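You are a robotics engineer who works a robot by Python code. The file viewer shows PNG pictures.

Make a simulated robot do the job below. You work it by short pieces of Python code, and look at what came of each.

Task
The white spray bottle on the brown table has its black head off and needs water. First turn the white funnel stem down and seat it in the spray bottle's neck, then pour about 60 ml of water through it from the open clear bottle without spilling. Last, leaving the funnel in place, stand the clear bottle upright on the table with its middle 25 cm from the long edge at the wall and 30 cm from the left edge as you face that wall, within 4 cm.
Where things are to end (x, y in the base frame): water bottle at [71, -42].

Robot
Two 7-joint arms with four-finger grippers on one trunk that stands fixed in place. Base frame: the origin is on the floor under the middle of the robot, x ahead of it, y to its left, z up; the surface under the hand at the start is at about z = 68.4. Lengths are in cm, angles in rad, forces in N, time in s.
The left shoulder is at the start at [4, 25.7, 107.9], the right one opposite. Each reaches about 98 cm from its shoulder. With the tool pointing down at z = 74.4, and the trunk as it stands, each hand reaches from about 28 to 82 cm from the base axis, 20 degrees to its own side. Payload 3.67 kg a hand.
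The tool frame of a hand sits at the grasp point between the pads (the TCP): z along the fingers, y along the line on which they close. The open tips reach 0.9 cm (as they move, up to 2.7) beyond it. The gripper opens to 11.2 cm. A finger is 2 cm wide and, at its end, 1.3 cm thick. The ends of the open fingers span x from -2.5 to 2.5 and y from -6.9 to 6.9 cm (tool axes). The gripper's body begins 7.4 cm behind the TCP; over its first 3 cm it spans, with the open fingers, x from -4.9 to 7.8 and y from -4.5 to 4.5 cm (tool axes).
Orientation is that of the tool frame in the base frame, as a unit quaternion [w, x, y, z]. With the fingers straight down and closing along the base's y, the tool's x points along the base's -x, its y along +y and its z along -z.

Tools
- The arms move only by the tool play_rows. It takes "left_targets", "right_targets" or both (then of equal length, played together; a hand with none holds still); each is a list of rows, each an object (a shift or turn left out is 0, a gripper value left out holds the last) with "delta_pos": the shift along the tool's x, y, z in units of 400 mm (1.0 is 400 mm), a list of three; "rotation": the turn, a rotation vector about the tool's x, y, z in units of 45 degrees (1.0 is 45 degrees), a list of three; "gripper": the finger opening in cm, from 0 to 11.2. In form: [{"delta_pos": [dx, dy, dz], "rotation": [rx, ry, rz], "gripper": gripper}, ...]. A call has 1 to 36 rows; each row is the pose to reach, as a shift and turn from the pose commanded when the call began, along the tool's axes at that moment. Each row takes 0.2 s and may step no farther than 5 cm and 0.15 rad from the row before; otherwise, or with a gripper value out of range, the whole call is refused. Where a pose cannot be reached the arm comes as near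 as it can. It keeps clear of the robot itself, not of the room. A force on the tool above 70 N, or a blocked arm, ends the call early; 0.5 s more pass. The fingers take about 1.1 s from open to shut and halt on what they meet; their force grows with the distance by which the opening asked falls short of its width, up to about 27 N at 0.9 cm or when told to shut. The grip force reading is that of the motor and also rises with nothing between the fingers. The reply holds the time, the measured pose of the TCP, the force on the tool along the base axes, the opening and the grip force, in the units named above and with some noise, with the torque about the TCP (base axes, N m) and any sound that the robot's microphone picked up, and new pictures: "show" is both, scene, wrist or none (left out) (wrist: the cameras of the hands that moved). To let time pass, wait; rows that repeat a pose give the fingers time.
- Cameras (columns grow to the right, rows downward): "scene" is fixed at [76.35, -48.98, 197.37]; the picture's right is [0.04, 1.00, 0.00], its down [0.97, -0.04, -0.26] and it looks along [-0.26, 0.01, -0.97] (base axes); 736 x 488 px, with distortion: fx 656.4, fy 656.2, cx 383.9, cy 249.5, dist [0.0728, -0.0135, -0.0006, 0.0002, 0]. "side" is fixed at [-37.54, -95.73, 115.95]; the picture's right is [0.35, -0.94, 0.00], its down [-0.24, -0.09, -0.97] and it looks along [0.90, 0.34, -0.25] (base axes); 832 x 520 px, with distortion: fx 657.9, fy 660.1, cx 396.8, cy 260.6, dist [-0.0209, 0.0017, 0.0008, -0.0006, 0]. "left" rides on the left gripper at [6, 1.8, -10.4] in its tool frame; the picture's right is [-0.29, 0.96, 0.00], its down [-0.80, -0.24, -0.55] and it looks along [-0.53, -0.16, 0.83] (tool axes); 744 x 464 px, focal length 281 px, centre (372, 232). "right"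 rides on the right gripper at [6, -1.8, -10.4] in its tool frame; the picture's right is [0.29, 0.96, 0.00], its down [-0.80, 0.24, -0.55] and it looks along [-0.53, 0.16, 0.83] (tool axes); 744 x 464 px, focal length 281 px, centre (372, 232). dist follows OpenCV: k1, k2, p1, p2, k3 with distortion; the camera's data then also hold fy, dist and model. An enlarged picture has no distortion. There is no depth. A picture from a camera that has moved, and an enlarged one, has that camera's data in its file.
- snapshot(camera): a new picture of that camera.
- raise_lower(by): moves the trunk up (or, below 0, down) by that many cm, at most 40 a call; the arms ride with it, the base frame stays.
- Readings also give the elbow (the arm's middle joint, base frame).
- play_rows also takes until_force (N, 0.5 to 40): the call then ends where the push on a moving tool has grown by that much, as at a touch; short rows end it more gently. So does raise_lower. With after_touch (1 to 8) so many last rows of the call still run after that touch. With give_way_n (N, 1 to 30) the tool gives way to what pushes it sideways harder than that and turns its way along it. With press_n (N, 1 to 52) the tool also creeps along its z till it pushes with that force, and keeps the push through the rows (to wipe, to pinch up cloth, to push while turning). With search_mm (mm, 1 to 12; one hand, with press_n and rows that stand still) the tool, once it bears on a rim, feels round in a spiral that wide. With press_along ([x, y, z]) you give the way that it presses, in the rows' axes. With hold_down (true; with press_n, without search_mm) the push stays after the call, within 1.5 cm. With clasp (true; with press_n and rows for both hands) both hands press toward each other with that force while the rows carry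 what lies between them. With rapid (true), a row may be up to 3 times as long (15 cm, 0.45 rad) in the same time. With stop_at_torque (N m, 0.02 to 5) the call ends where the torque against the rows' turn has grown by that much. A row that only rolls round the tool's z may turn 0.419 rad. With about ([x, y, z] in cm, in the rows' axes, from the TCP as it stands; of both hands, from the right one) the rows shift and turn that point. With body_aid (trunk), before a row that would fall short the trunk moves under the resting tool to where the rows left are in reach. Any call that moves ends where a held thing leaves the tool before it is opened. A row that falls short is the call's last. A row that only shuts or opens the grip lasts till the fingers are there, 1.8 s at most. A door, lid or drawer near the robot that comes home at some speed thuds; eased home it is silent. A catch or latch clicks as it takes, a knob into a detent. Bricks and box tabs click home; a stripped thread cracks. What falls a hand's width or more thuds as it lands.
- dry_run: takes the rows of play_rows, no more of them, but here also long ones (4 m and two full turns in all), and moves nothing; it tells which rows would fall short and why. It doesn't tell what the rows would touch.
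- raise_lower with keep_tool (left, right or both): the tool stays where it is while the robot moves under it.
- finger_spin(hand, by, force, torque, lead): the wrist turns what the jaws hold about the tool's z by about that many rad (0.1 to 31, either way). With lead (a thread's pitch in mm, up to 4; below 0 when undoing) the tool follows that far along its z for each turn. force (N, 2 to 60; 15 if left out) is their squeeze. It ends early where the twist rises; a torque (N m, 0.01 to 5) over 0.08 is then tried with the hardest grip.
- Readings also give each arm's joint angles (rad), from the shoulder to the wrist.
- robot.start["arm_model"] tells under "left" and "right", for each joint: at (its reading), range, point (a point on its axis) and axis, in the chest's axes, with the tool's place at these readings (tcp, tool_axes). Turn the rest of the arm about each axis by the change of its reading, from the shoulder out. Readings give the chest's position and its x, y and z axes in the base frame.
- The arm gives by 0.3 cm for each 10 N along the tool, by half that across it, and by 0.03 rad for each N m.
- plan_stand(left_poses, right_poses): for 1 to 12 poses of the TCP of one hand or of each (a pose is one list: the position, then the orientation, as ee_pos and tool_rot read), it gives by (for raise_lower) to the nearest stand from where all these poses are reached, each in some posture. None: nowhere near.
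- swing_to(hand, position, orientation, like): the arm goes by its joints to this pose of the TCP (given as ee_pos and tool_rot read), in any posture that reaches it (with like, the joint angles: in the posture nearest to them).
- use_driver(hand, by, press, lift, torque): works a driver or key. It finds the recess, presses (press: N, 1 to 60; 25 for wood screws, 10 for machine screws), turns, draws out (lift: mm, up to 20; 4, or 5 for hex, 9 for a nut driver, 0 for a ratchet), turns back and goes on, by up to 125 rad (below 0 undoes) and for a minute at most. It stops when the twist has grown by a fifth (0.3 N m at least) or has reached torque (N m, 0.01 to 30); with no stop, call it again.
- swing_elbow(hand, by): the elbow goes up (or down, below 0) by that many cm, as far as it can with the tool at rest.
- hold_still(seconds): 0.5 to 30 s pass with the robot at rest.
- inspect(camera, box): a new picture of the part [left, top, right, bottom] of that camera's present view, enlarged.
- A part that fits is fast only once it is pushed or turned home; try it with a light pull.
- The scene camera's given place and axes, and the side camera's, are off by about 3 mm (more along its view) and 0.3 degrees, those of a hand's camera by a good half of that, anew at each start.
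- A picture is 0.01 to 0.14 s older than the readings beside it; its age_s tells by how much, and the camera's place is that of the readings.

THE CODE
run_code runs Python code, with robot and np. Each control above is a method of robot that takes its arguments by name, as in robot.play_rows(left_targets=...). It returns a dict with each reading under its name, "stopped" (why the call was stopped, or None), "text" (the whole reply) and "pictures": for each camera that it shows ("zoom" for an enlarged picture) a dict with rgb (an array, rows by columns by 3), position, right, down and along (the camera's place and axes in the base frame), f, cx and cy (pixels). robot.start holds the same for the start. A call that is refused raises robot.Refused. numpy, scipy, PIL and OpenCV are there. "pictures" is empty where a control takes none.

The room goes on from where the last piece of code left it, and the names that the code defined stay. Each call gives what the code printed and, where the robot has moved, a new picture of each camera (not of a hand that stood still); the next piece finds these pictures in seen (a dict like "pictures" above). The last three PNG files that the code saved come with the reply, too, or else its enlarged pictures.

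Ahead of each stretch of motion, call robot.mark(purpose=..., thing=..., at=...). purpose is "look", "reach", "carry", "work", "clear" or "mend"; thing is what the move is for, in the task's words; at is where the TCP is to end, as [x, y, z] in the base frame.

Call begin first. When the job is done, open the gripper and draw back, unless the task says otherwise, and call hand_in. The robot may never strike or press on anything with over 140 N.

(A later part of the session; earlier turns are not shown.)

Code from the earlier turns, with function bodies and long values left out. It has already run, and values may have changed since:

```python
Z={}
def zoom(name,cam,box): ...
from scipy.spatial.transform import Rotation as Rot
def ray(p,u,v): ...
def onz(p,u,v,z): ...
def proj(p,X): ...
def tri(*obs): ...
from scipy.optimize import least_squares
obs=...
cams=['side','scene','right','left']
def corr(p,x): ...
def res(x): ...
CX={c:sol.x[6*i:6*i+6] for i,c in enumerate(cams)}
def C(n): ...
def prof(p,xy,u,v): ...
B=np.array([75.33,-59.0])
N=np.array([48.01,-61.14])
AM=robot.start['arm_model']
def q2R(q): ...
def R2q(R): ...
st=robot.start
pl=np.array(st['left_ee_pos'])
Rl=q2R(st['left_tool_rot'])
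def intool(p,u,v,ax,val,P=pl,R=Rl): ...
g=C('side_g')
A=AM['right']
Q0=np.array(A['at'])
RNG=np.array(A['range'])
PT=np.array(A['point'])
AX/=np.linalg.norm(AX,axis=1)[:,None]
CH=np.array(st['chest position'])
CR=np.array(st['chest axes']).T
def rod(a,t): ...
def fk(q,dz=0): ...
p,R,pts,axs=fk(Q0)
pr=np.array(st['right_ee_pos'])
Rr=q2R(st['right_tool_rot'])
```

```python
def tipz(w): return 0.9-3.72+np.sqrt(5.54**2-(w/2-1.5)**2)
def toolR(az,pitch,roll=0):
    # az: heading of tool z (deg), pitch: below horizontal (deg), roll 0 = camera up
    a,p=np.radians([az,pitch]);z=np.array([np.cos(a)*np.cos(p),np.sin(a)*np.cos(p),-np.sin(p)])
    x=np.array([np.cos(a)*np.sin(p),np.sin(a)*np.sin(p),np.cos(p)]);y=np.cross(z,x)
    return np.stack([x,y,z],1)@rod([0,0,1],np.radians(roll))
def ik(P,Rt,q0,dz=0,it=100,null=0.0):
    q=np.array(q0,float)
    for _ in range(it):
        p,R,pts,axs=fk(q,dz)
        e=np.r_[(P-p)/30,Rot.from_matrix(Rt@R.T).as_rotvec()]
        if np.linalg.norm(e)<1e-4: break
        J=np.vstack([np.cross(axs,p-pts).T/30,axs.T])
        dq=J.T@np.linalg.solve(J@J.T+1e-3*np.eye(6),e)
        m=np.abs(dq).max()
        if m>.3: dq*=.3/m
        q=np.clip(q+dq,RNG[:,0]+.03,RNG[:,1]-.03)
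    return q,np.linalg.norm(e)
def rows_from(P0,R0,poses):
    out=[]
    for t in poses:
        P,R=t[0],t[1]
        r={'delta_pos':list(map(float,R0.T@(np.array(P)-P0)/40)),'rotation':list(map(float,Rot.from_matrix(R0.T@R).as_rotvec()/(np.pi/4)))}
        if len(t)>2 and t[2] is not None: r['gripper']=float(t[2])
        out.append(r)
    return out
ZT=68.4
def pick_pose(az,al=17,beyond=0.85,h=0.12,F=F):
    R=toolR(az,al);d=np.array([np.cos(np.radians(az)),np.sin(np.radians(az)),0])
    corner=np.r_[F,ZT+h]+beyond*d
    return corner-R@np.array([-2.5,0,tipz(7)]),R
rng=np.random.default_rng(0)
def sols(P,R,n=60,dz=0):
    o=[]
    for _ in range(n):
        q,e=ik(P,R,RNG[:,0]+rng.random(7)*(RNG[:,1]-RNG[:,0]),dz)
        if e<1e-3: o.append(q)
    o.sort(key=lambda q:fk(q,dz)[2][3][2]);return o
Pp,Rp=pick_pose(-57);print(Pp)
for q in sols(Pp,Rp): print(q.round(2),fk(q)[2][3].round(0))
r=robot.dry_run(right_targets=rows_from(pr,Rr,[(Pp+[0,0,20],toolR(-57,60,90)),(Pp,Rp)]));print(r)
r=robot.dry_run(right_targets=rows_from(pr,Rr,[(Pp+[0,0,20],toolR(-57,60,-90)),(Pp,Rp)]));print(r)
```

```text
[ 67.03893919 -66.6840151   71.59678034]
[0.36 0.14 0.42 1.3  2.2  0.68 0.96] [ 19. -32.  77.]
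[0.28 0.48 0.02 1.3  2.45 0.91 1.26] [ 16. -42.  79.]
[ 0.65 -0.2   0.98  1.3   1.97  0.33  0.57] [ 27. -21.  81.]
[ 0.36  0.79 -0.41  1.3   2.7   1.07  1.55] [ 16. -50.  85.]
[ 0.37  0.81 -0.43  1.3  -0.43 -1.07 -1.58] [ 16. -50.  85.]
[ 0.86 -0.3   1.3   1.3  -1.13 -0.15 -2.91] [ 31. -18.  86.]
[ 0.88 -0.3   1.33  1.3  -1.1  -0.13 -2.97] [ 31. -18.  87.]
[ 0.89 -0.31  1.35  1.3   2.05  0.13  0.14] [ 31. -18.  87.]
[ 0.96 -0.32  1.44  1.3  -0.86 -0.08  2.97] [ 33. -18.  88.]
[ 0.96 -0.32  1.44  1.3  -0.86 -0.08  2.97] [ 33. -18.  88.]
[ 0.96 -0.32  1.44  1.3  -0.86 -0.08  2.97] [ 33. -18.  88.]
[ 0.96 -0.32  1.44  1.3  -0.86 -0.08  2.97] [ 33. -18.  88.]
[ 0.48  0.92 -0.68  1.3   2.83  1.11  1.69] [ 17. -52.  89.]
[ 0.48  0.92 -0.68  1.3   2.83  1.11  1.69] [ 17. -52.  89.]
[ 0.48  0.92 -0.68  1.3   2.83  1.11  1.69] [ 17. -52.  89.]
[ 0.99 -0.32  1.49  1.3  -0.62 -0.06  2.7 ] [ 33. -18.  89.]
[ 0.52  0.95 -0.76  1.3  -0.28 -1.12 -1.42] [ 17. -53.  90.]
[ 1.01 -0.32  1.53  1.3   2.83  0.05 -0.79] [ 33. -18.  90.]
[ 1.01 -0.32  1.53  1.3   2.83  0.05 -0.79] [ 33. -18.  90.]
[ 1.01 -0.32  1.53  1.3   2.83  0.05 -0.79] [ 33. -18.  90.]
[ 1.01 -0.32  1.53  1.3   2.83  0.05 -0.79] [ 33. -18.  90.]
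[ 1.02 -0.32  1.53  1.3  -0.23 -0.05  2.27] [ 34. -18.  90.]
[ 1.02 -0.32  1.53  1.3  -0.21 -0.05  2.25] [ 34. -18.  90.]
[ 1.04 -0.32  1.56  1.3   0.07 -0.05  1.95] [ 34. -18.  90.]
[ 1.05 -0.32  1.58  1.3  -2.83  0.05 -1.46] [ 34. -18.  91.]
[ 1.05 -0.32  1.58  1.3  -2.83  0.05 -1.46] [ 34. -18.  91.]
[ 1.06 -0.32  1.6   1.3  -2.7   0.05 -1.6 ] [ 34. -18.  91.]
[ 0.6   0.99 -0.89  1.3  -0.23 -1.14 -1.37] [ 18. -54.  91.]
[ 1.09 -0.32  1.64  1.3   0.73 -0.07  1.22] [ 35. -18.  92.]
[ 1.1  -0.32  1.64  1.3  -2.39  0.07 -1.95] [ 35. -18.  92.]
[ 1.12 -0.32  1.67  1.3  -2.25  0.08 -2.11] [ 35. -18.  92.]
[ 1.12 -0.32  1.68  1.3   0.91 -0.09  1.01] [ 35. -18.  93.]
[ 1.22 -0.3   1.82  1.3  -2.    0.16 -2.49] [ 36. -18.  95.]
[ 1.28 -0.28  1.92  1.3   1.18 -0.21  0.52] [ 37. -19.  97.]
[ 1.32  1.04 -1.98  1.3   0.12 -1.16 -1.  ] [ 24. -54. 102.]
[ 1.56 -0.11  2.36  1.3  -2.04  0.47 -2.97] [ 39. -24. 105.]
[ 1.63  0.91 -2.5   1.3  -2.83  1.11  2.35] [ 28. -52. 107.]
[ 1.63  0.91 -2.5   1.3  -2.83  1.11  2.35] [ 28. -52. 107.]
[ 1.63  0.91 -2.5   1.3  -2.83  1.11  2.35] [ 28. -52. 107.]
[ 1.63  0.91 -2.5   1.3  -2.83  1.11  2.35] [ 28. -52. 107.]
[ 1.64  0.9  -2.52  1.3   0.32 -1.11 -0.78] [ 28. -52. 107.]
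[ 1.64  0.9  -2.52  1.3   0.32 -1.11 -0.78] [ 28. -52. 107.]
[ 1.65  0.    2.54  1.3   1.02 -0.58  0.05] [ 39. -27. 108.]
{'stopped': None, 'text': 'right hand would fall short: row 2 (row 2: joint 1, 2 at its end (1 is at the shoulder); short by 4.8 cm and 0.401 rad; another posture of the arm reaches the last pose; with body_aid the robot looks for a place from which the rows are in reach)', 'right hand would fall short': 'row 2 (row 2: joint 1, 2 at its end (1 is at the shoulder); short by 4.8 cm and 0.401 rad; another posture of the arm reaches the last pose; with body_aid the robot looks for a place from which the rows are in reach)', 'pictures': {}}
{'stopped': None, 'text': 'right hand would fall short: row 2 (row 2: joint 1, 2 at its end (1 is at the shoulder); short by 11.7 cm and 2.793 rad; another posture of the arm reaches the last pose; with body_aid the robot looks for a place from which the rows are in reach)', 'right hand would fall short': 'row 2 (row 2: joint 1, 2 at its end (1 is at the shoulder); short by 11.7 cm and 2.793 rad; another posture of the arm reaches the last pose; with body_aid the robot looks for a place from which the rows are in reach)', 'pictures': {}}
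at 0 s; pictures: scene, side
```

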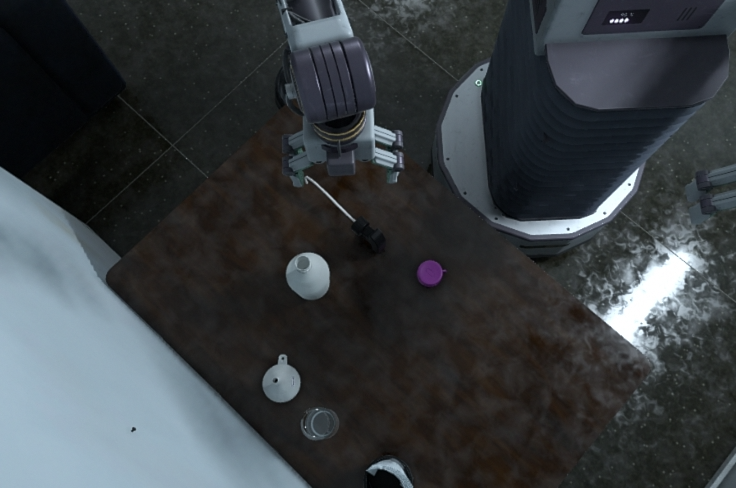

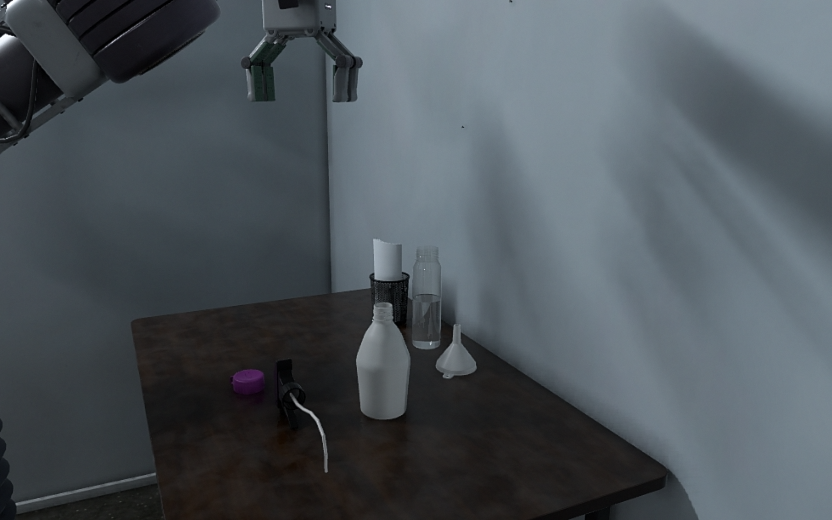

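```python
def boxpts(lo,hi,n=(4,5,4)):
    return np.array(np.meshgrid(*[np.linspace(lo[i],hi[i],n[i]) for i in range(3)])).reshape(3,-1).T
def robot_pts(q,w,dz=0,PR=None):
    p,R,pts,axs=fk(q,dz)
    if PR is not None: p,R=PR
    tz=tipz(w);out={}
    fing=np.vstack([boxpts([-2.5,s*w/2,tz-4.6],[2.5,s*(w/2+1.3),tz],(3,2,4)) for s in(1,-1)]+[boxpts([-2.5,s*(w/2+.5),tz-5.8],[2.5,s*(w/2+2.1),tz-4.2],(3,2,2)) for s in(1,-1)])
    out['fing']=(fing@R.T+p,0)
    out['body']=(boxpts([-4.9,-4.5,-15],[3,4.5,-7.4])@R.T+p,0)
    out['cam']=(boxpts([3,-3.8,-14],[7.8,1,-8.5])@R.T+p,0)
    out['wrist']=(np.array([pts[5],pts[6]]),5.0)
    out['fore']=(np.linspace(pts[3],pts[5],12),5.5)
    out['fore2']=(np.linspace(pts[4],pts[5],10),5.0)
    return out
PC=np.array([84.5,-47.8])
def revdist(X,xy,zs,rs):
    zz=np.linspace(zs[0],zs[-1],30);rr=np.interp(zz,zs,rs)
    d=np.linalg.norm(X[:,:2]-xy,axis=1)
    return np.sqrt(np.maximum(d[:,None]-rr,0)**2+(X[:,2:3]-zz)**2).min()
OBS={'table':lambda X:np.where((X[:,0]-X[:,1]>55)&(X[:,0]+X[:,1]>-63),X[:,2]-ZT,99).min(),
 'wall':lambda X:((148.2-(X[:,0]-X[:,1]))/1.414).min(),
 'spray':lambda X:revdist(X,N,[68.4,76.6,81.5,83.2,85.2],[3.55,4.1,2.6,1.5,1.4]),
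 'clear':lambda X:revdist(X,B,[68.4,84,85.3,87.6],[2.75,2.75,2.2,2.2]),
 'cup':lambda X:revdist(X,PC,[68.4,79,79.1,86],[4,4.6,3.5,3.5]),
 'cap':lambda X:revdist(X,np.array([47.6,-37.6]),[68.4,71.2],[3,3]),
 'head':lambda X:revdist(X,np.array([39,-49]),[68.4,73],[5,5]),
 'seated':lambda X:revdist(X,N,[85.2,88.3,89.3],[1.4,3.5,3.7])}
def clear(q,w,skip=(),dz=0,PR=None):
    rp=robot_pts(q,w,dz,PR);o={}
    for k,f in OBS.items():
        if k in skip: continue
        o[k]=min((round(float(f(X)-r),1),n) for n,(X,r) in rp.items() if (k,n) not in skip)
    return o
def show(P,R,w,skip,n=40):
    last=None
    for q in sols(P,R,n):
        if q[5]>0: continue
        if last is not None and np.abs(q-last).max()<.15: continue
        last=q;print(q.round(2),fk(q)[2][3].round(0),{k:v for k,v in clear(q,w,skip).items() if v[0]<4})
Pp,Rp=pick_pose(-62)
print('pick');show(Pp,Rp,8.6,('seated',('table','fing')))
for az in(-45,-30):
    print('place',az);R=toolR(az,-17,180);d=np.array([np.cos(np.radians(az)),np.sin(np.radians(az)),0]);show(np.r_[N,86]-.66*d,R,8.6,('seated',))
print('bottle');show(np.r_[B,78.6],toolR(-40,5,180),8.6,(('clear','fing'),))
for az in(-35,-15):
    print('pour',az);d=np.array([np.cos(np.radians(az+90)),np.sin(np.radians(az+90)),0]);show(np.r_[N,92]+10*d,toolR(az,0,265),5.4,())
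```

```text
pick
[ 0.35  0.6  -0.19  1.25 -0.62 -1.07 -1.72] [ 17. -45.  81.] {'table': (0.7, 'body'), 'clear': (1.7, 'fing'), 'head': (0.3, 'fore2')}
[ 0.47  0.82 -0.57  1.25 -0.38 -1.17 -1.51] [ 18. -50.  87.] {'table': (0.7, 'body'), 'spray': (3.5, 'fore2'), 'clear': (1.7, 'fing'), 'head': (2.2, 'fore2')}
[ 0.96 -0.31  1.43  1.25 -2.04 -0.14 -2.11] [ 33. -18.  89.] {'table': (0.7, 'body'), 'clear': (1.7, 'fing')}
[ 1.07 -0.32  1.59  1.25 -2.83 -0.08 -1.45] [ 34. -18.  91.] {'table': (0.7, 'body'), 'clear': (1.7, 'fing')}
[ 1.12 -0.31  1.66  1.25  2.83 -0.08 -0.89] [ 35. -18.  93.] {'table': (0.7, 'body'), 'clear': (1.7, 'fing')}
[ 0.85  1.   -1.25  1.25 -0.08 -1.23 -1.24] [ 21. -54.  94.] {'table': (0.7, 'body'), 'spray': (3.1, 'fore2'), 'clear': (1.7, 'fing')}
[ 1.07  1.02 -1.59  1.25  0.04 -1.24 -1.13] [ 23. -54.  98.] {'table': (0.7, 'body'), 'spray': (3.3, 'fore2'), 'clear': (1.7, 'fing')}
[ 1.56  0.9  -2.38  1.25  0.36 -1.18 -0.85] [ 28. -52. 105.] {'table': (0.7, 'body'), 'clear': (1.7, 'fing')}
[ 1.63 -0.01  2.54  1.25  1.26 -0.57 -0.13] [ 39. -27. 107.] {'table': (0.7, 'body'), 'clear': (1.7, 'fing')}
place -45
[-0.06 -0.29  0.73  2.05  2.78 -0.07 -2.95] [  5. -18.  73.] {'table': (2.7, 'fore2'), 'spray': (2.5, 'cam'), 'head': (1.4, 'cam')}
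[-0.58  0.77  0.22  2.05 -1.22 -1.03  1.87] [ -7. -50.  85.] {'spray': (2.5, 'cam'), 'head': (1.4, 'cam')}
[-0.65  0.98  0.16  2.05 -1.11 -1.21  1.95] [ -5. -55.  91.] {'spray': (2.5, 'cam'), 'head': (1.4, 'cam')}
[ 1.76  1.59 -2.54  2.05 -0.76 -1.63  2.26] [  6. -61. 105.] {'spray': (2.5, 'cam'), 'head': (1.4, 'cam')}
[ 1.23  1.58 -2.01  2.05 -0.76 -1.63  2.27] [  6. -61. 106.] {'spray': (2.5, 'cam'), 'head': (1.4, 'cam')}
[ 0.05  1.58 -0.83  2.05 -0.75 -1.64  2.27] [  6. -61. 106.] {'spray': (2.5, 'cam'), 'head': (1.4, 'cam')}
place -30
[-0.31  0.02  0.64  2.04  2.83 -0.08 -2.61] [ -4. -28.  74.] {'table': (2.7, 'fore2'), 'spray': (2.5, 'cam'), 'head': (1.5, 'cam')}
[ 0.12 -0.37  1.01  2.04  1.51 -0.56 -1.67] [ 10. -15.  75.] {'table': (2.5, 'fore2'), 'spray': (2.5, 'cam'), 'head': (1.5, 'cam')}
[ 1.32 -0.37  2.13  2.04  0.91 -1.49 -2.06] [ 37. -15.  98.] {'spray': (2.5, 'cam'), 'head': (1.5, 'cam')}
[ 1.79  1.8  -2.54  2.04 -1.08 -1.28  2.39] [ -1. -60. 104.] {'spray': (2.5, 'cam'), 'head': (1.5, 'cam')}
[ 0.45  1.69 -1.32  2.04 -0.95 -1.45  2.5 ] [  4. -61. 109.] {'spray': (2.5, 'cam'), 'head': (1.5, 'cam')}
bottle
[ 0.37  0.29  0.13  1.31 -0.92 -0.55  1.13] [ 19. -36.  78.] {'table': (3.1, 'fore2'), 'cup': (3.7, 'fing'), 'cap': (2.6, 'fore2'), 'head': (0.6, 'fore2')}
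[ 0.49 -0.04  0.54  1.31 -0.97 -0.29  0.69] [ 23. -26.  78.] {'table': (3.2, 'cam'), 'cup': (3.7, 'fing'), 'cap': (2.1, 'fore2')}
[ 0.38  0.56 -0.2   1.31 -0.79 -0.73  1.4 ] [ 18. -44.  81.] {'table': (3.2, 'cam'), 'cup': (3.7, 'fing'), 'head': (1.4, 'fore2')}
[ 0.48  0.77 -0.52  1.31 -0.65 -0.86  1.6 ] [ 19. -49.  86.] {'table': (3.2, 'cam'), 'cup': (3.7, 'fing'), 'head': (3.7, 'fore2')}
[ 0.88 -0.36  1.24  1.3   0.79 -0.18 -1.75] [ 31. -16.  87.] {'table': (3.2, 'cam'), 'cup': (3.7, 'fing')}
[ 1.24  1.   -1.78  1.31 -0.25 -1.07  2.11] [ 25. -53. 100.] {'table': (3.2, 'cam'), 'cup': (3.7, 'fing'), 'seated': (3.2, 'fore2')}
[ 1.52  0.92 -2.21  1.31 -0.11 -1.09  2.28] [ 27. -52. 105.] {'table': (3.2, 'cam'), 'cup': (3.7, 'fing'), 'seated': (3.7, 'fore2')}
pour -35
[-0.16  0.1   0.38  2.26 -0.4  -0.66  1.97] [  2. -30.  73.] {'seated': (3.6, 'fing')}
[ 0.09 -0.37  0.6   2.26 -0.   -0.55  1.13] [ 10. -15.  75.] {'seated': (3.6, 'fing')}
[-0.37  0.71  0.25  2.26 -0.55 -0.94  2.68] [ -2. -49.  82.] {'seated': (3.6, 'fing')}
[-0.49  1.03  0.23  2.26 -0.53 -1.09  2.97] [ -1. -56.  91.] {'seated': (3.6, 'fing')}
[-0.86  1.4   0.45  2.26 -0.44 -1.25 -2.97] [  3. -61. 103.] {'seated': (3.6, 'fing')}
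[ 2.11  1.69 -2.54  2.26 -0.43 -1.27 -2.93] [  3. -61. 104.] {'seated': (3.6, 'fing')}
[-1.04  1.45  0.62  2.26 -0.43 -1.27 -2.93] [  3. -61. 104.] {'seated': (3.6, 'fing')}
[ 1.22  1.64 -1.68  2.26 -0.4  -1.31 -2.85] [  5. -61. 107.] {'seated': (3.6, 'fing')}
[-0.6   2.54 -0.26  2.26  0.03 -1.48 -1.97] [ 23. -46. 130.] {'seated': (3.6, 'fing')}
pour -15
[ 0.06 -0.33  0.8   2.33  0.72 -0.87  0.65] [  8. -17.  74.] {'seated': (3.6, 'fing')}
[-0.49  0.4   0.54  2.33  0.2  -0.45  1.87] [ -8. -41.  78.] {'seated': (3.6, 'fing')}
[ 2.    2.07 -2.38  2.33 -0.65 -0.66 -2.97] [ -8. -58. 100.] {'seated': (3.6, 'fing')}
[ 1.9  -0.37  2.31  2.33  0.15 -1.63 -0.74] [ 37. -15. 117.] {'seated': (3.6, 'fing')}
[ 0.07  2.04 -0.8   2.33 -0.69 -1.12 -2.26] [  6. -58. 122.] {'seated': (3.6, 'fing')}
[ 2.13 -0.14  2.46  2.33 -0.04 -1.65 -1.03] [ 35. -23. 124.] {'seated': (3.6, 'fing')}
[-0.19  2.2  -0.64  2.33 -0.64 -1.23 -2.1 ] [ 10. -55. 126.] {'seated': (3.6, 'fing')}
[-0.5   2.54 -0.54  2.33 -0.5  -1.43 -1.79] [ 20. -47. 131.] {'seated': (3.6, 'fing')}
at 0 s; pictures: none, as the robot has not moved
```

```python
def hd(az): return np.array([np.cos(np.radians(az)),np.sin(np.radians(az)),0])
qp,_=ik(Pp,Rp,[1.0,1.02,-1.5,1.25,0.02,-1.24,-1.15])
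P1=Pp-10*hd(-62)+[0,0,23]
q=qp
for s in np.linspace(0,1,12):
    q,e=ik(Pp+(P1-Pp)*s,Rp,q)
q1=q;print(P1,q1.round(2),fk(q1)[2][3])
for s in np.linspace(0,1,11):
    q=Q0+(q1-Q0)*s;print(fk(q)[0].round(0),fk(q)[2][3].round(0),{k:v for k,v in clear(q,11.2,('seated',)).items() if v[0]<15})
```

```text
[ 62.39405478 -57.82518634  94.59678034] [ 1.24  1.27 -1.36  1.85  0.18 -1.64 -1.48] [ 17.32057862 -58.18364309 104.15942783]
[ 42. -52. 116.] [  5. -57. 123.] {}
[ 42. -57. 112.] [  4. -59. 121.] {}
[ 42. -62. 107.] [  4. -60. 118.] {}
[ 43. -65. 103.] [  4. -60. 115.] {}
[ 44. -67. 100.] [  5. -61. 112.] {'spray': (11.4, 'fing')}
[ 46. -68.  96.] [  6. -61. 110.] {'spray': (7.9, 'fing')}
[ 48. -68.  94.] [  8. -61. 108.] {'spray': (5.4, 'fing')}
[ 51. -67.  93.] [ 10. -60. 106.] {'wall': (14.4, 'fing'), 'spray': (3.7, 'fing')}
[ 55. -65.  92.] [ 12. -60. 105.] {'wall': (14.0, 'fing'), 'spray': (3.4, 'fing'), 'clear': (12.6, 'fing')}
[ 59. -62.  93.] [ 15. -59. 104.] {'wall': (14.5, 'fing'), 'spray': (5.4, 'fing'), 'clear': (8.5, 'fing')}
[ 62. -58.  95.] [ 17. -58. 104.] {'spray': (9.5, 'fing'), 'clear': (7.3, 'fing')}
at 0 s; pictures: none, as the robot has not moved
```

```python
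P1=Pp-12*hd(-62)+[0,0,27]
q=qp
for s in np.linspace(0,1,12): q,e=ik(Pp+(P1-Pp)*s,Rp,q)
q1=q;print(P1,q1.round(2),fk(q1)[2][3])
mins=[min(clear(Q0+(q1-Q0)*s,11.2,('seated',)).values()) for s in np.linspace(0,1,21)];print(min(mins))
KEYS=['t','stopped','right_ee_pos','right_tool_rot','right_wrist_force','right_torque','right_gripper_width','right_gripper_force','right_joint angles','right_elbow','chest position']
def rep(r):
    global LAST;LAST=r
    print({k:r.get(k) for k in KEYS});print({k:v for k,v in r.items() if k not in KEYS and not k.startswith('left') and k not in('text','pictures','chest axes')})
if min(mins)[0]>5:
    robot.mark(purpose='reach',thing='white funnel',at=[float(v) for v in Pp.round(1)])
    r=robot.swing_to(hand='right',position=[float(v) for v in P1],orientation=R2q(Rp),like=[float(v) for v in q1]);rep(r)
    CMD=(P1.copy(),Rp.copy())
```

```text
[ 61.45511165 -56.05929115  98.59678034] [ 1.29  1.27 -1.32  1.91  0.22 -1.71 -1.54] [ 17.3113937  -58.26847802 104.96131542]
(5.4, 'fing')
{'t': 5.5, 'stopped': None, 'right_ee_pos': [61.35, -56.18, 98.59], 'right_tool_rot': [0.306, 0.689, -0.415, 0.51], 'right_wrist_force': [-0.5, -0.4, 0.2], 'right_torque': [-0.01, -0.01, 0.01], 'right_gripper_width': 11.19, 'right_gripper_force': 0.0, 'right_joint angles': [1.25, 1.271, -1.265, 1.923, 0.201, -1.721, -1.553], 'right_elbow': [17.1, -58.59, 104.49], 'chest position': [0.29, -0.14, 107.77]}
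{'trunk travel left (down, up)': [-19.9, 31.5]}
at 6 s; pictures: scene, right, side
```

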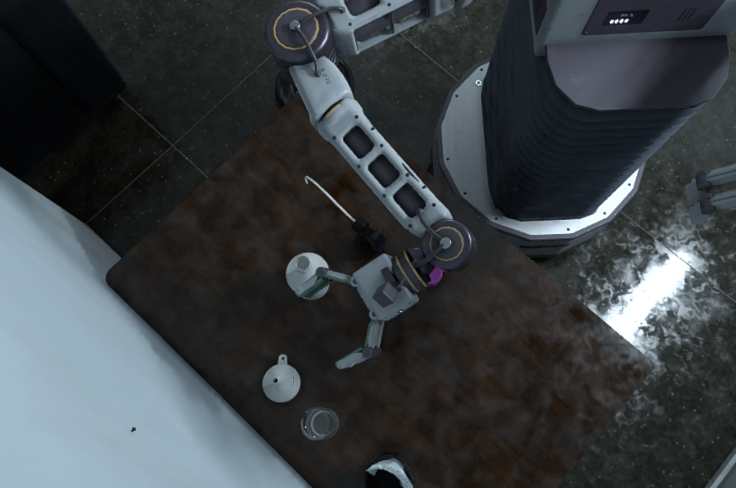

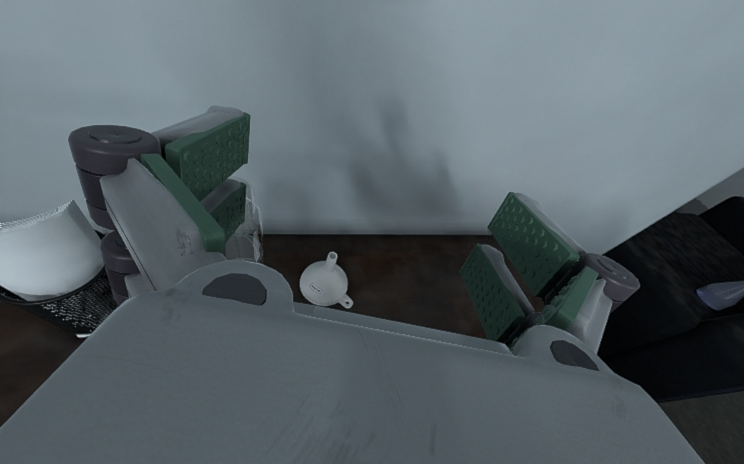

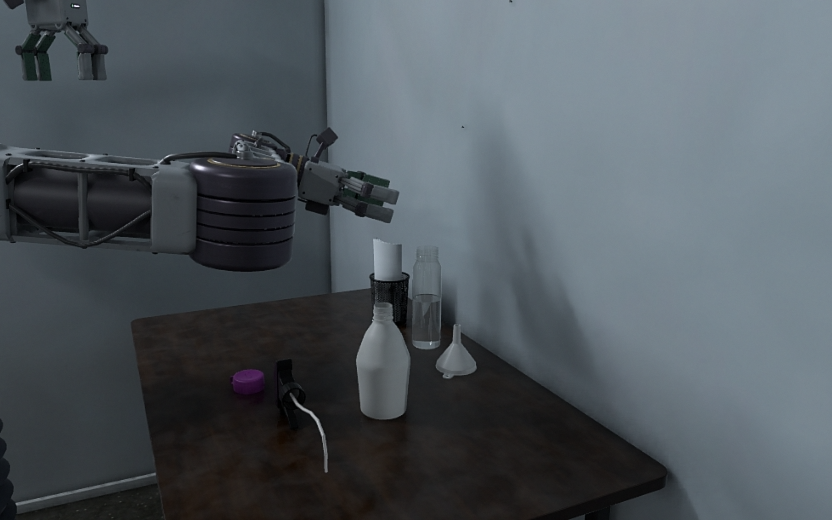

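```python
zoom('side_h','side',[280,120,410,230])
zoom('r_c','right',[285,240,370,320])
zoom('scene_h','scene',[285,205,490,380])
P,R=np.array(LAST['right_ee_pos']),q2R(LAST['right_tool_rot'])
print(proj(Z['r_c'],[[67.4,-67.24,76.24],[62.79,-66.97,68.64]]))
print(proj(C('side_h'),[P+R@np.array(v) for v in([-2.5,6.9,.9],[2.5,6.9,.9],[2.5,-5.6,.9],[-4.9,0,-7.4],[-4.9,0,-10.4],[7.8,-1.8,-10.4])]).round(0))
```

```text
side_h (518, 832, 3) {'position': array([-37.54, -95.73, 115.95]), 'right': array([ 0.3535, -0.9354,  0.    ]), 'down': array([-0.2373, -0.0897, -0.9673]), 'along': array([ 0.9048,  0.3419, -0.2537]), 'f': 3103.6, 'cx': 660.5, 'cy': 662.4, 'age_s': 0.11}
r_c (464, 744, 3) {'position': array([ 59.11, -47.88, 107.43]), 'right': array([-0.8063, -0.5243,  0.2738]), 'down': array([-0.5688,  0.5602, -0.6023]), 'along': array([ 0.1624, -0.6413, -0.7498]), 'f': 1629.4, 'cx': 630.1, 'cy': -46.4, 'age_s': 0.126}
scene_h (486, 736, 3) {'position': array([ 76.35, -48.98, 197.37]), 'right': array([0.0442, 0.999 , 0.    ]), 'down': array([ 0.9657, -0.0427, -0.2559]), 'along': array([-0.2557,  0.0113, -0.9667]), 'f': 1827.9, 'cx': 358.0, 'cy': 123.7, 'age_s': 0.112}
[[407.56049775  95.05190641]
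 [491.00280162 364.62728362]]
[[631. 490.]
 [675. 344.]
 [630. 291.]
 [359. 452.]
 [274. 429.]
 [373.  65.]]
at 6 s; pictures: side_h.png, r_c.png, scene_h.png
```

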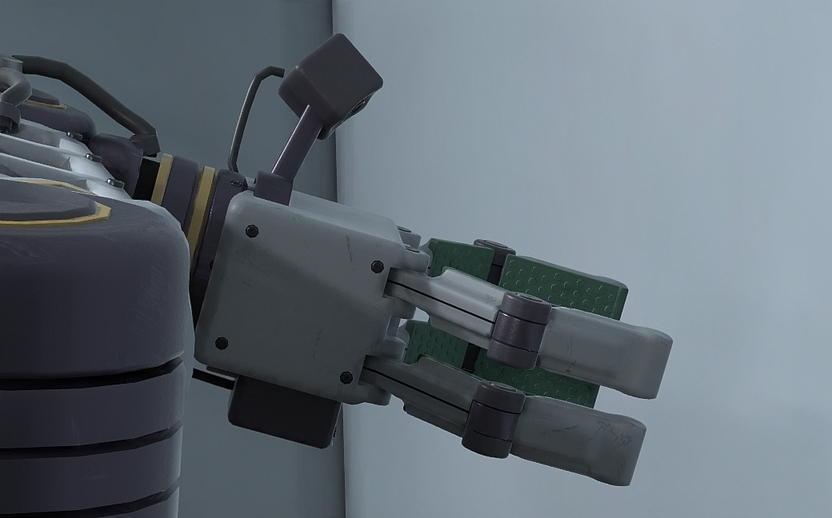

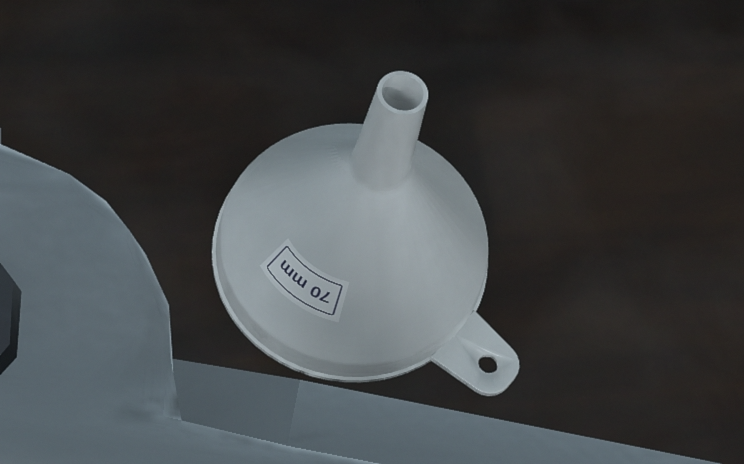

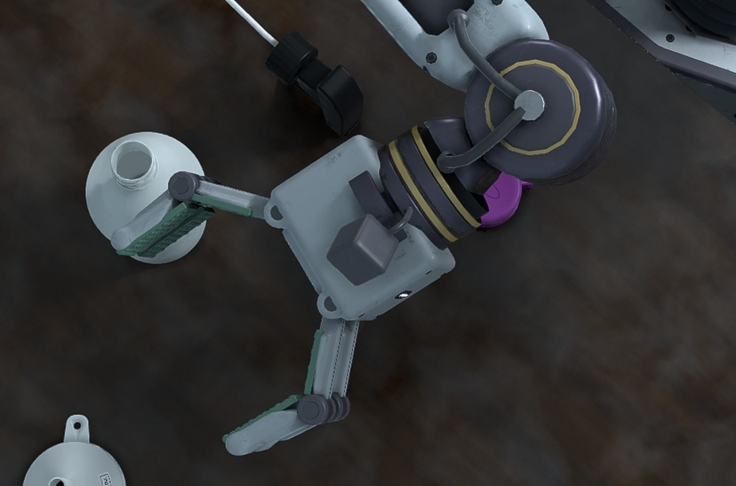

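```python
from scipy.spatial.transform import Slerp
def ease(s): return s*s*(3-2*s)
def bez(pts,s):
    pts=[np.array(p,float) for p in pts]
    while len(pts)>1: pts=[a+(b-a)*s for a,b in zip(pts[:-1],pts[1:])]
    return pts[0]
def slerp(Ra,Rb,s): return Ra@Rot.from_rotvec(Rot.from_matrix(Ra.T@Rb).as_rotvec()*s).as_matrix()
def cur(): return np.array(LAST['right_ee_pos']),q2R(LAST['right_tool_rot'])
def simulate(poses,skip,w0=None,thr=4,verbose=True):
    q=np.array(LAST['right_joint angles']);w=w0 or LAST['right_gripper_width'];best={}
    dz=LAST['chest position'][2]-CH[2]
    for i,t in enumerate(poses):
        q,e=ik(t[0],t[1],q,dz)
        if len(t)>2 and t[2] is not None: w=t[2]
        for k,v in clear(q,w,skip,dz).items():
            if k not in best or v[0]<best[k][0]: best[k]=v+(i,)
        if e>1e-3: print('short',i,e,q.round(2))
    print('end q',q.round(2),'elbow',fk(q,dz)[2][3].round(0),{k:v for k,v in best.items() if v[0]<thr})
    pp=[CMD]+list(poses)
    print('max step',max(np.linalg.norm(a[0]-b[0]) for a,b in zip(pp[:-1],pp[1:])).round(2),max(Rot.from_matrix(a[1].T@b[1]).magnitude() for a,b in zip(pp[:-1],pp[1:])))
def dry(poses):
    t=robot.dry_run(right_targets=rows_from(*CMD,poses))['text'];print(t);return 'fall short' not in t
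def go(poses,**kw):
    global CMD
    r=robot.play_rows(right_targets=rows_from(*CMD,poses),**kw);rep(r)
    if r['stopped'] is None: CMD=(np.array(poses[-1][0],float),poses[-1][1].copy())
    else: CMD=cur()
    P,R=cur();print('err',(P-poses[-1][0]).round(2),Rot.from_matrix(R@poses[-1][1].T).as_rotvec().round(4))
    return r
F=np.array([67.46,-67.2])
Pp,Rp=pick_pose(-62,15,0.85,0.12,F)
P2=Pp-3.5*hd(-62)+[0,0,2.0]
n=12
poses=[(bez([CMD[0],P2-5*hd(-62)+[0,0,5],P2],ease(s)),slerp(CMD[1],Rp,ease(s)),11.2+(8.8-11.2)*min(1,2.5*s)) for s in np.arange(1,n+1)/n]
simulate(poses,('seated',))
if dry(poses):
    robot.mark(purpose='reach',thing='white funnel',at=[float(v) for v in Pp.round(1)])
    go(poses)
```

```text
end q [ 0.98  1.06 -1.46  1.4  -0.03 -1.36 -1.16] elbow [ 21. -55.  97.] {'table': (2.2, 'fing', 11), 'clear': (2.1, 'fing', 11)}
max step 3.69 0.004322921989893409
every row is in reach
{'t': 8.5, 'stopped': None, 'right_ee_pos': [65.35, -63.46, 73.46], 'right_tool_rot': [0.314, 0.681, -0.41, 0.519], 'right_wrist_force': [-0.1, -0.5, -0.3], 'right_torque': [0.01, 0.01, 0.01], 'right_gripper_width': 8.85, 'right_gripper_force': 0.0, 'right_joint angles': [0.974, 1.068, -1.445, 1.417, -0.035, -1.37, -1.169], 'right_elbow': [20.43, -55.15, 96.87], 'chest position': [0.54, -0.16, 107.79]}
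{"right joints allow a turn about the tool's z of": [5.236, -2.094], 'trunk travel left (down, up)': [-19.9, 31.5]}
err [-0.11 -0.03 -0.08] [ 0.0037  0.0043 -0.0034]
at 8 s; pictures: scene, right, side
```

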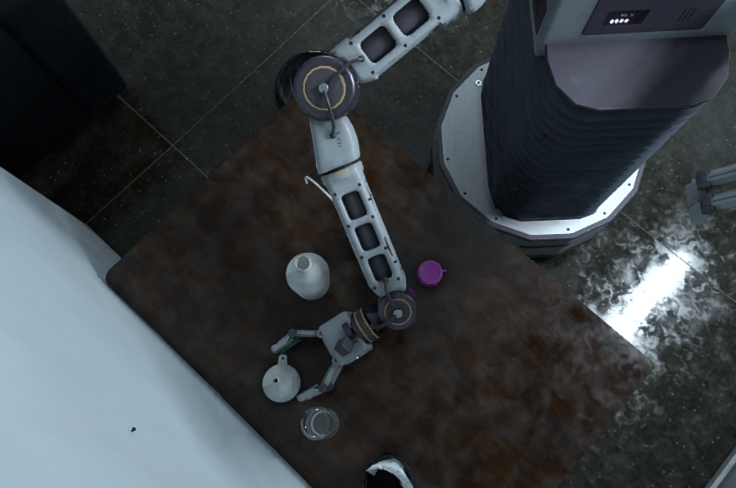

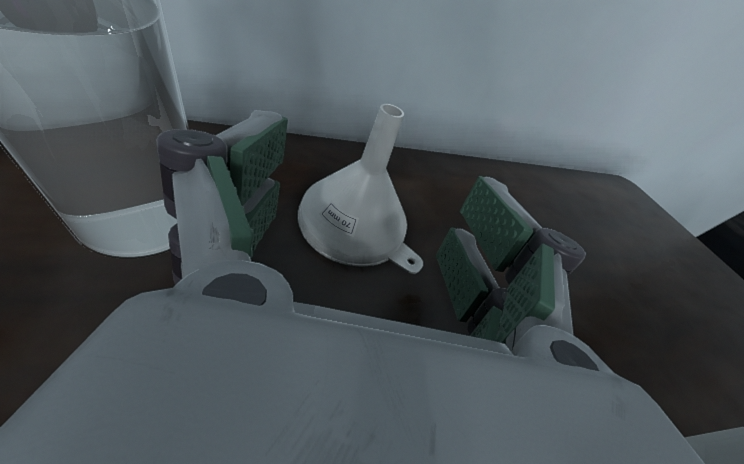

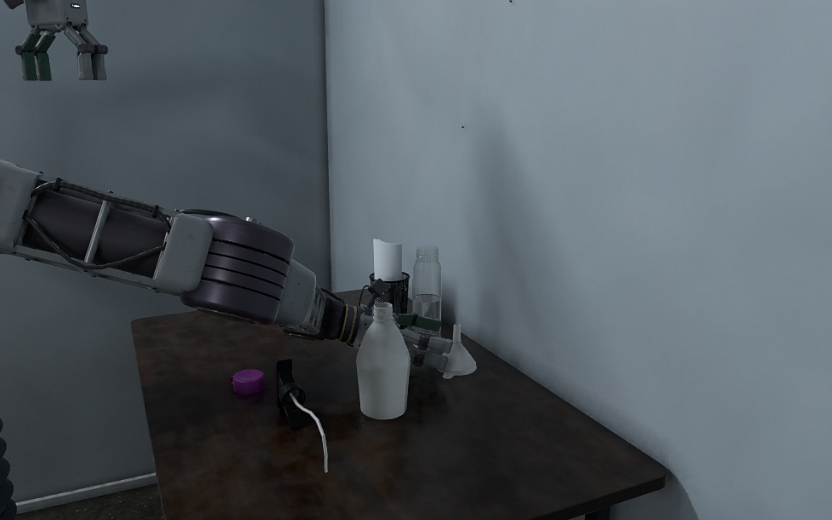

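```python
zoom('r_d','right',[225,95,525,290])
zoom('side_i','side',[400,310,490,390])
zoom('scene_i','scene',[250,320,350,415])
POSE={'r_a':(pr,Rr),'r_c':(np.array([61.35,-56.18,98.59]),q2R([0.306,0.689,-0.415,0.51])),'r_d':cur()}
P,R=cur();w=LAST['right_gripper_width'];tz=tipz(w)
print(proj(Z['r_d'],[[*F,76.24],[62.85,-66.93,68.64]]))
cs=[P+R@np.array([x,y,tz]) for y in(-w/2,w/2) for x in(2.5,.5,-.5,-2.5)]
print(proj(Z['r_d'],cs).round(0));print(proj(C('side_i'),cs).round(0));print(proj(C('scene_i'),cs).round(0))
```

```text
r_d (464, 744, 3) {'position': array([ 63.06, -55.12,  81.92]), 'right': array([-0.8113, -0.5135,  0.2794]), 'down': array([-0.5601,  0.546 , -0.623 ]), 'along': array([ 0.1673, -0.662 , -0.7305]), 'f': 668.5, 'cx': 364.9, 'cy': 326.0, 'age_s': 0.106}
side_i (518, 832, 3) {'position': array([-37.54, -95.73, 115.95]), 'right': array([ 0.3535, -0.9354,  0.    ]), 'down': array([-0.2373, -0.0897, -0.9673]), 'along': array([ 0.9048,  0.3419, -0.2537]), 'f': 4270.4, 'cx': 102.6, 'cy': -319.8, 'age_s': 0.124}
scene_i (486, 736, 3) {'position': array([ 76.35, -48.98, 197.37]), 'right': array([0.0442, 0.999 , 0.    ]), 'down': array([ 0.9657, -0.0427, -0.2559]), 'along': array([-0.2557,  0.0113, -0.9667]), 'f': 3376.2, 'cx': 797.7, 'cy': -361.6, 'age_s': 0.125}
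[[419.19899335  39.47479491]
 [461.41870843 400.28237444]]
[[166.  58.]
 [152. 164.]
 [146. 211.]
 [136. 294.]
 [622. 196.]
 [576. 281.]
 [555. 319.]
 [517. 388.]]
[[396.  76.]
 [376. 142.]
 [366. 175.]
 [347. 240.]
 [461. 192.]
 [439. 262.]
 [429. 297.]
 [407. 367.]]
[[349. 391.]
 [369. 386.]
 [378. 383.]
 [397. 378.]
 [232. 173.]
 [253. 171.]
 [263. 170.]
 [283. 169.]]
at 8 s; pictures: r_d.png, side_i.png, scene_i.png
```

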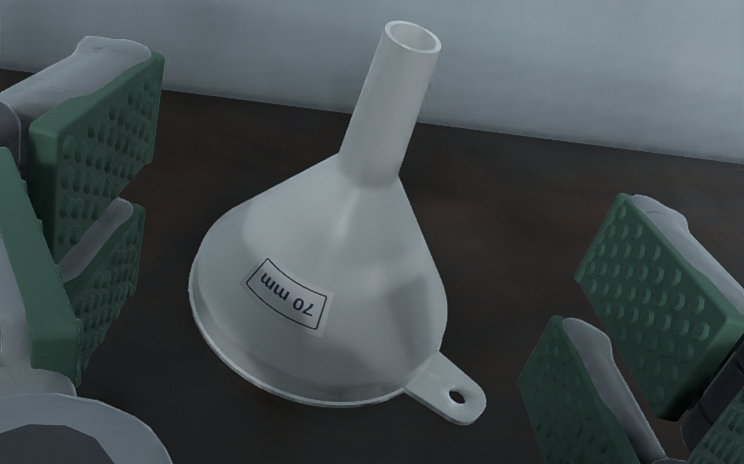

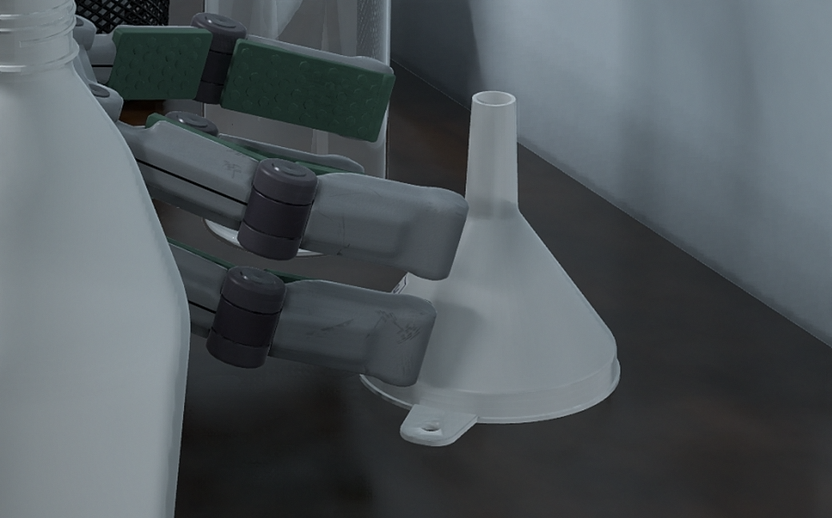

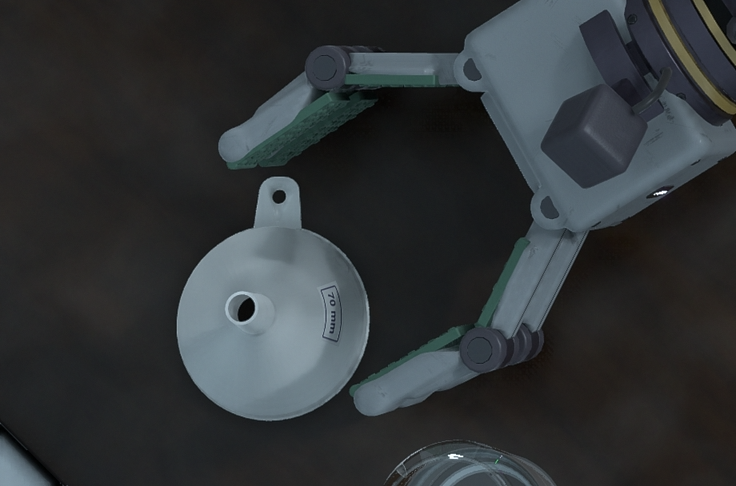

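```python
def camof(n): return {'si':'side','sc':'scene','r_':'right','l_':'left'}[n[:2]]
def corr2(n,x,p=None):
    p=Z[n] if p is None else p
    if camof(n)=='right':
        M=np.stack([p['right'],p['down'],p['along']],1);return corr(p,np.r_[M@x[:3],M@x[3:6]])
    return corr(p,x)
OB={k:[(n,u,w) for c,n,u,w in v] for k,v in obs.items()}
OB['tip']+=[('r_c',402.5,92),('r_d',412.5,37),('side_i',493.7,98.5),('scene_i',242.5,307.5)]
OB['hole']+=[('r_c',487.5,364),('r_d',457,396.5),('side_i',430.5,425.5),('scene_i',279,196.7)]
Pd,Rd=cur()
KN=[('r_d',u,v,cs[i]) for i,(u,v) in zip([0,1,2,4,5,6,7],[(164.5,55),(152,162),(144.5,207),(623,193),(574,277),(554,316),(517,384)])]
KN+=[('side_i',396,70,cs[0]),('side_i',377,141,cs[1]),('scene_i',349,391,cs[0]),('scene_i',231,169,cs[4])]
def bundle():
    global CX,PTS
    keys=list(OB);views=sorted({n for v in OB.values() for n,_,_ in v if n[:2]=='r_'})
    def res(x):
        r=[]
        for i,c in enumerate(cams):
            s=1 if i<2 else .55
            r+=list(x[6*i:6*i+3]/(.3*s))+list(x[6*i+3:6*i+6]/(.005*s))
        for j,k in enumerate(keys):
            X=x[24+3*j:27+3*j]
            for n,u,w in OB[k]:
                i=cams.index(camof(n));sg=1 if i<2 else np.hypot(1,Z[n]['f']*.03/np.linalg.norm(X-Z[n]['position']))
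                r+=list((proj(corr2(n,x[6*i:6*i+6]),X)[0]-[u,w])/(sg if k!='btop' else 3))
        for n,u,w,X in KN:
            i=cams.index(camof(n));r+=list((proj(corr2(n,x[6*i:6*i+6]),X)[0]-[u,w])/2.5)
        return np.array(r)
    x0=np.r_[np.zeros(24),np.concatenate([tri(*[(Z[n],u,w) for n,u,w in OB[k]])[0] for k in keys])]
    sol=least_squares(res,x0);cov=np.linalg.inv(sol.jac.T@sol.jac)
    CX={c:sol.x[6*i:6*i+6] for i,c in enumerate(cams)};PTS={k:sol.x[24+3*j:27+3*j] for j,k in enumerate(keys)}
    print({c:v.round(4) for c,v in CX.items()})
    for j,k in enumerate(keys): print(k,PTS[k].round(2),np.sqrt(np.diag(cov))[24+3*j:27+3*j].round(2))
    print('rms',np.sqrt(np.mean(sol.fun**2)),np.abs(sol.fun).max())
def C(n): return corr2(n,CX[camof(n)])
bundle()
F=PTS['tip'][:2].copy();N=PTS['neck'][:2].copy();B=PTS['btop'][:2].copy()
# front of the rim in the side picture: bottom edge, bead top, collar top
p=C('side_f');dv=F-p['position'][:2];dv/=np.linalg.norm(dv)
for v,rr in[(446,3.6),(440,3.55),(413,3.5)]: print(prof(p,F-rr*dv,405,v))
```

```text
{'side': array([-0.0763,  0.0547,  0.0929, -0.0002, -0.0014,  0.0003]), 'scene': array([-1.121e-01,  2.198e-01,  1.286e-01,  6.700e-03,  1.600e-03,
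        2.000e-04]), 'right': array([ 0.0515,  0.0881,  0.0152,  0.0008, -0.0021, -0.0005]), 'left': array([ 0.0556,  0.051 , -0.1197,  0.0022, -0.0004,  0.0005])}
neck [ 48.1  -61.1   85.12] [0.04 0.05 0.06]
tip [ 67.53 -67.2   76.14] [0.03 0.03 0.03]
hole [ 62.91 -66.95  68.52] [0.03 0.04 0.04]
btop [ 75.44 -58.96  87.52] [0.12 0.1  0.14]
rms 0.4803764931027178 1.7378629467390283
(0.05, 68.31)
(0.05, 68.43)
(0.03, 69.09)
at 8 s; pictures: none, as the robot has not moved
```

```python
Pp,Rp=pick_pose(-62,15,0.8,0.06,F)
Pc=Pp+[0.1,0.04,0.06]
n=6
poses=[(bez([CMD[0],Pc-1.0*hd(-62)+[0,0,1.1],Pc],ease(s)),Rp,8.8) for s in np.arange(1,n+1)/n]
robot.mark(purpose='reach',thing='white funnel',at=[float(v) for v in Pp.round(1)])
go(poses,until_force=4)
P,R=cur();print(Pp,[ (P+R@np.array([-2.5,y,tipz(7)])).round(2) for y in(-3.5,3.5)])
zoom('side_j','side',[410,315,490,390])
zoom('r_e','right',[225,95,525,320])
```

```text
{'t': 10.6, 'stopped': None, 'right_ee_pos': [67.27, -66.45, 71.37], 'right_tool_rot': [0.315, 0.681, -0.411, 0.518], 'right_wrist_force': [-0.7, 0.2, 0.5], 'right_torque': [-0.02, 0.01, 0.01], 'right_gripper_width': 8.8, 'right_gripper_force': 0.1, 'right_joint angles': [0.969, 1.011, -1.442, 1.257, -0.047, -1.265, -1.159], 'right_elbow': [21.76, -53.65, 96.01], 'chest position': [0.56, -0.17, 107.79]}
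{"right joints allow a turn about the tool's z of": [5.061, -2.269], 'trunk travel left (down, up)': [-19.9, 31.5]}
err [ 0.03 -0.01 -0.17] [ 0.0042  0.0059 -0.0064]
[ 67.14275777 -66.47882232  71.48210534] [array([ 71.1 , -66.25,  68.33]), array([ 64.9 , -69.5 ,  68.35])]
side_j (518, 832, 3) {'position': array([-37.54, -95.73, 115.95]), 'right': array([ 0.3535, -0.9354,  0.    ]), 'down': array([-0.2373, -0.0897, -0.9673]), 'along': array([ 0.9048,  0.3419, -0.2537]), 'f': 4551.5, 'cx': 47.6, 'cy': -374.9, 'age_s': 0.111}
r_e (464, 744, 3) {'position': array([ 64.97, -58.09,  80.04]), 'right': array([-0.8114, -0.5135,  0.279 ]), 'down': array([-0.56  ,  0.5464, -0.6228]), 'along': array([ 0.1674, -0.6616, -0.731 ]), 'f': 579.3, 'cx': 365.8, 'cy': 282.5, 'age_s': 0.126}
at 11 s; pictures: scene, right, side, side_j.png, r_e.png
```

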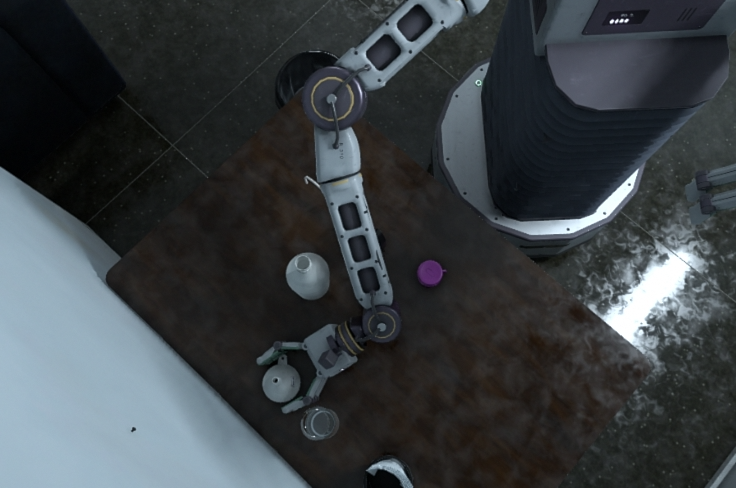

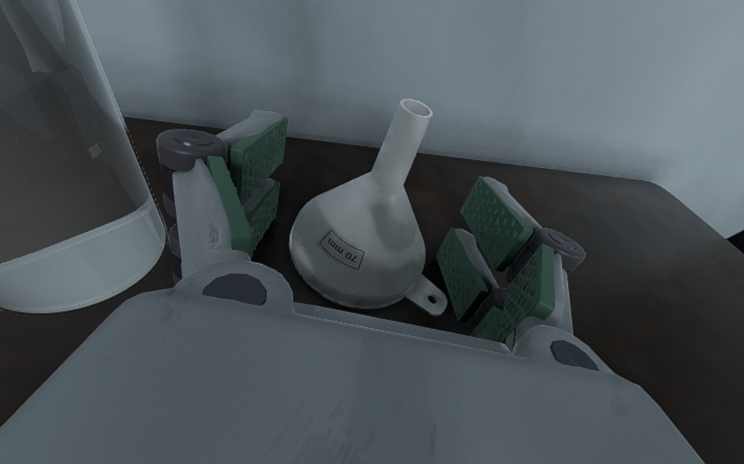

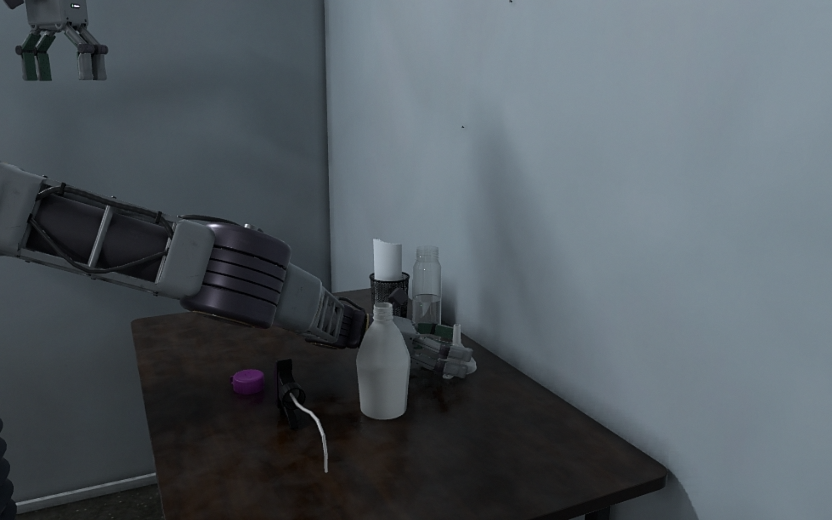

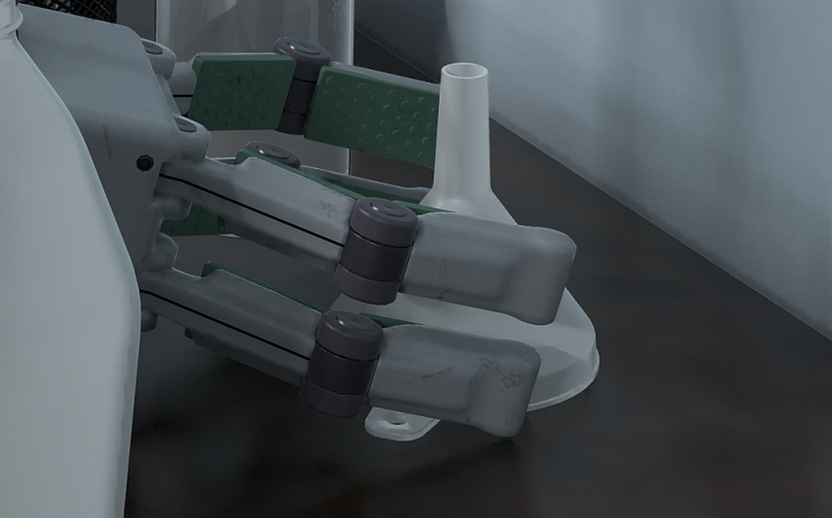

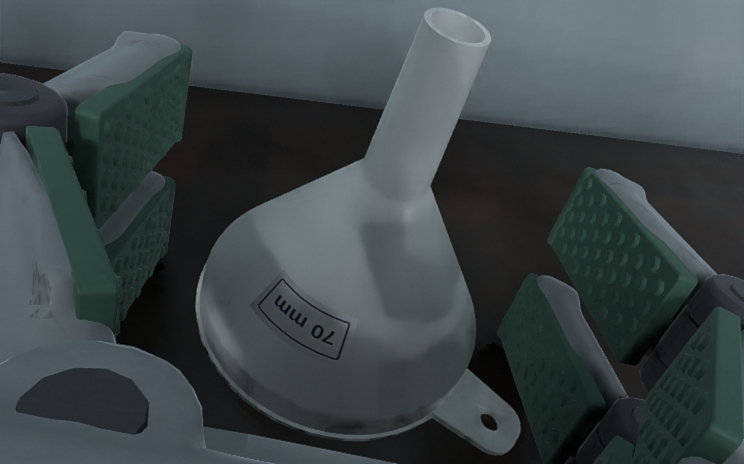

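```python
Pg=CMD[0]+[-0.06,-0.04,0.11]
go([(Pg,Rp,w) for w in(8.2,7.6,7.1,6.5,6.5)])
zoom('side_k','side',[410,315,490,390])
zoom('r_g','right',[225,95,525,320])
```

```text
{'t': 12.3, 'stopped': None, 'right_ee_pos': [67.3, -66.41, 71.54], 'right_tool_rot': [0.312, 0.68, -0.411, 0.522], 'right_wrist_force': [0.0, -0.4, 0.0], 'right_torque': [-0.02, -0.02, -0.01], 'right_gripper_width': 6.81, 'right_gripper_force': 6.7, 'right_joint angles': [0.969, 1.014, -1.44, 1.26, -0.047, -1.264, -1.155], 'right_elbow': [21.98, -53.89, 96.13], 'chest position': [0.56, -0.17, 107.79]}
{'right_mean force': [0.18, -0.13, -0.04], "right joints allow a turn about the tool's z of": [5.061, -2.269], 'trunk travel left (down, up)': [-19.9, 31.5]}
err [ 0.12  0.07 -0.11] [ 0.0044 -0.003  -0.0016]
side_k (518, 832, 3) {'position': array([-37.54, -95.73, 115.95]), 'right': array([ 0.3535, -0.9354,  0.    ]), 'down': array([-0.2373, -0.0897, -0.9673]), 'along': array([ 0.9048,  0.3419, -0.2537]), 'f': 4551.5, 'cx': 47.6, 'cy': -374.9, 'age_s': 0.123}
r_g (464, 744, 3) {'position': array([ 64.9 , -58.09,  80.09]), 'right': array([-0.8128, -0.5138,  0.2747]), 'down': array([-0.5567,  0.5458, -0.6263]), 'along': array([ 0.1719, -0.662 , -0.7296]), 'f': 579.3, 'cx': 365.8, 'cy': 282.5, 'age_s': 0.105}
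at 12 s; pictures: scene, right, side, side_k.png, r_g.png
```

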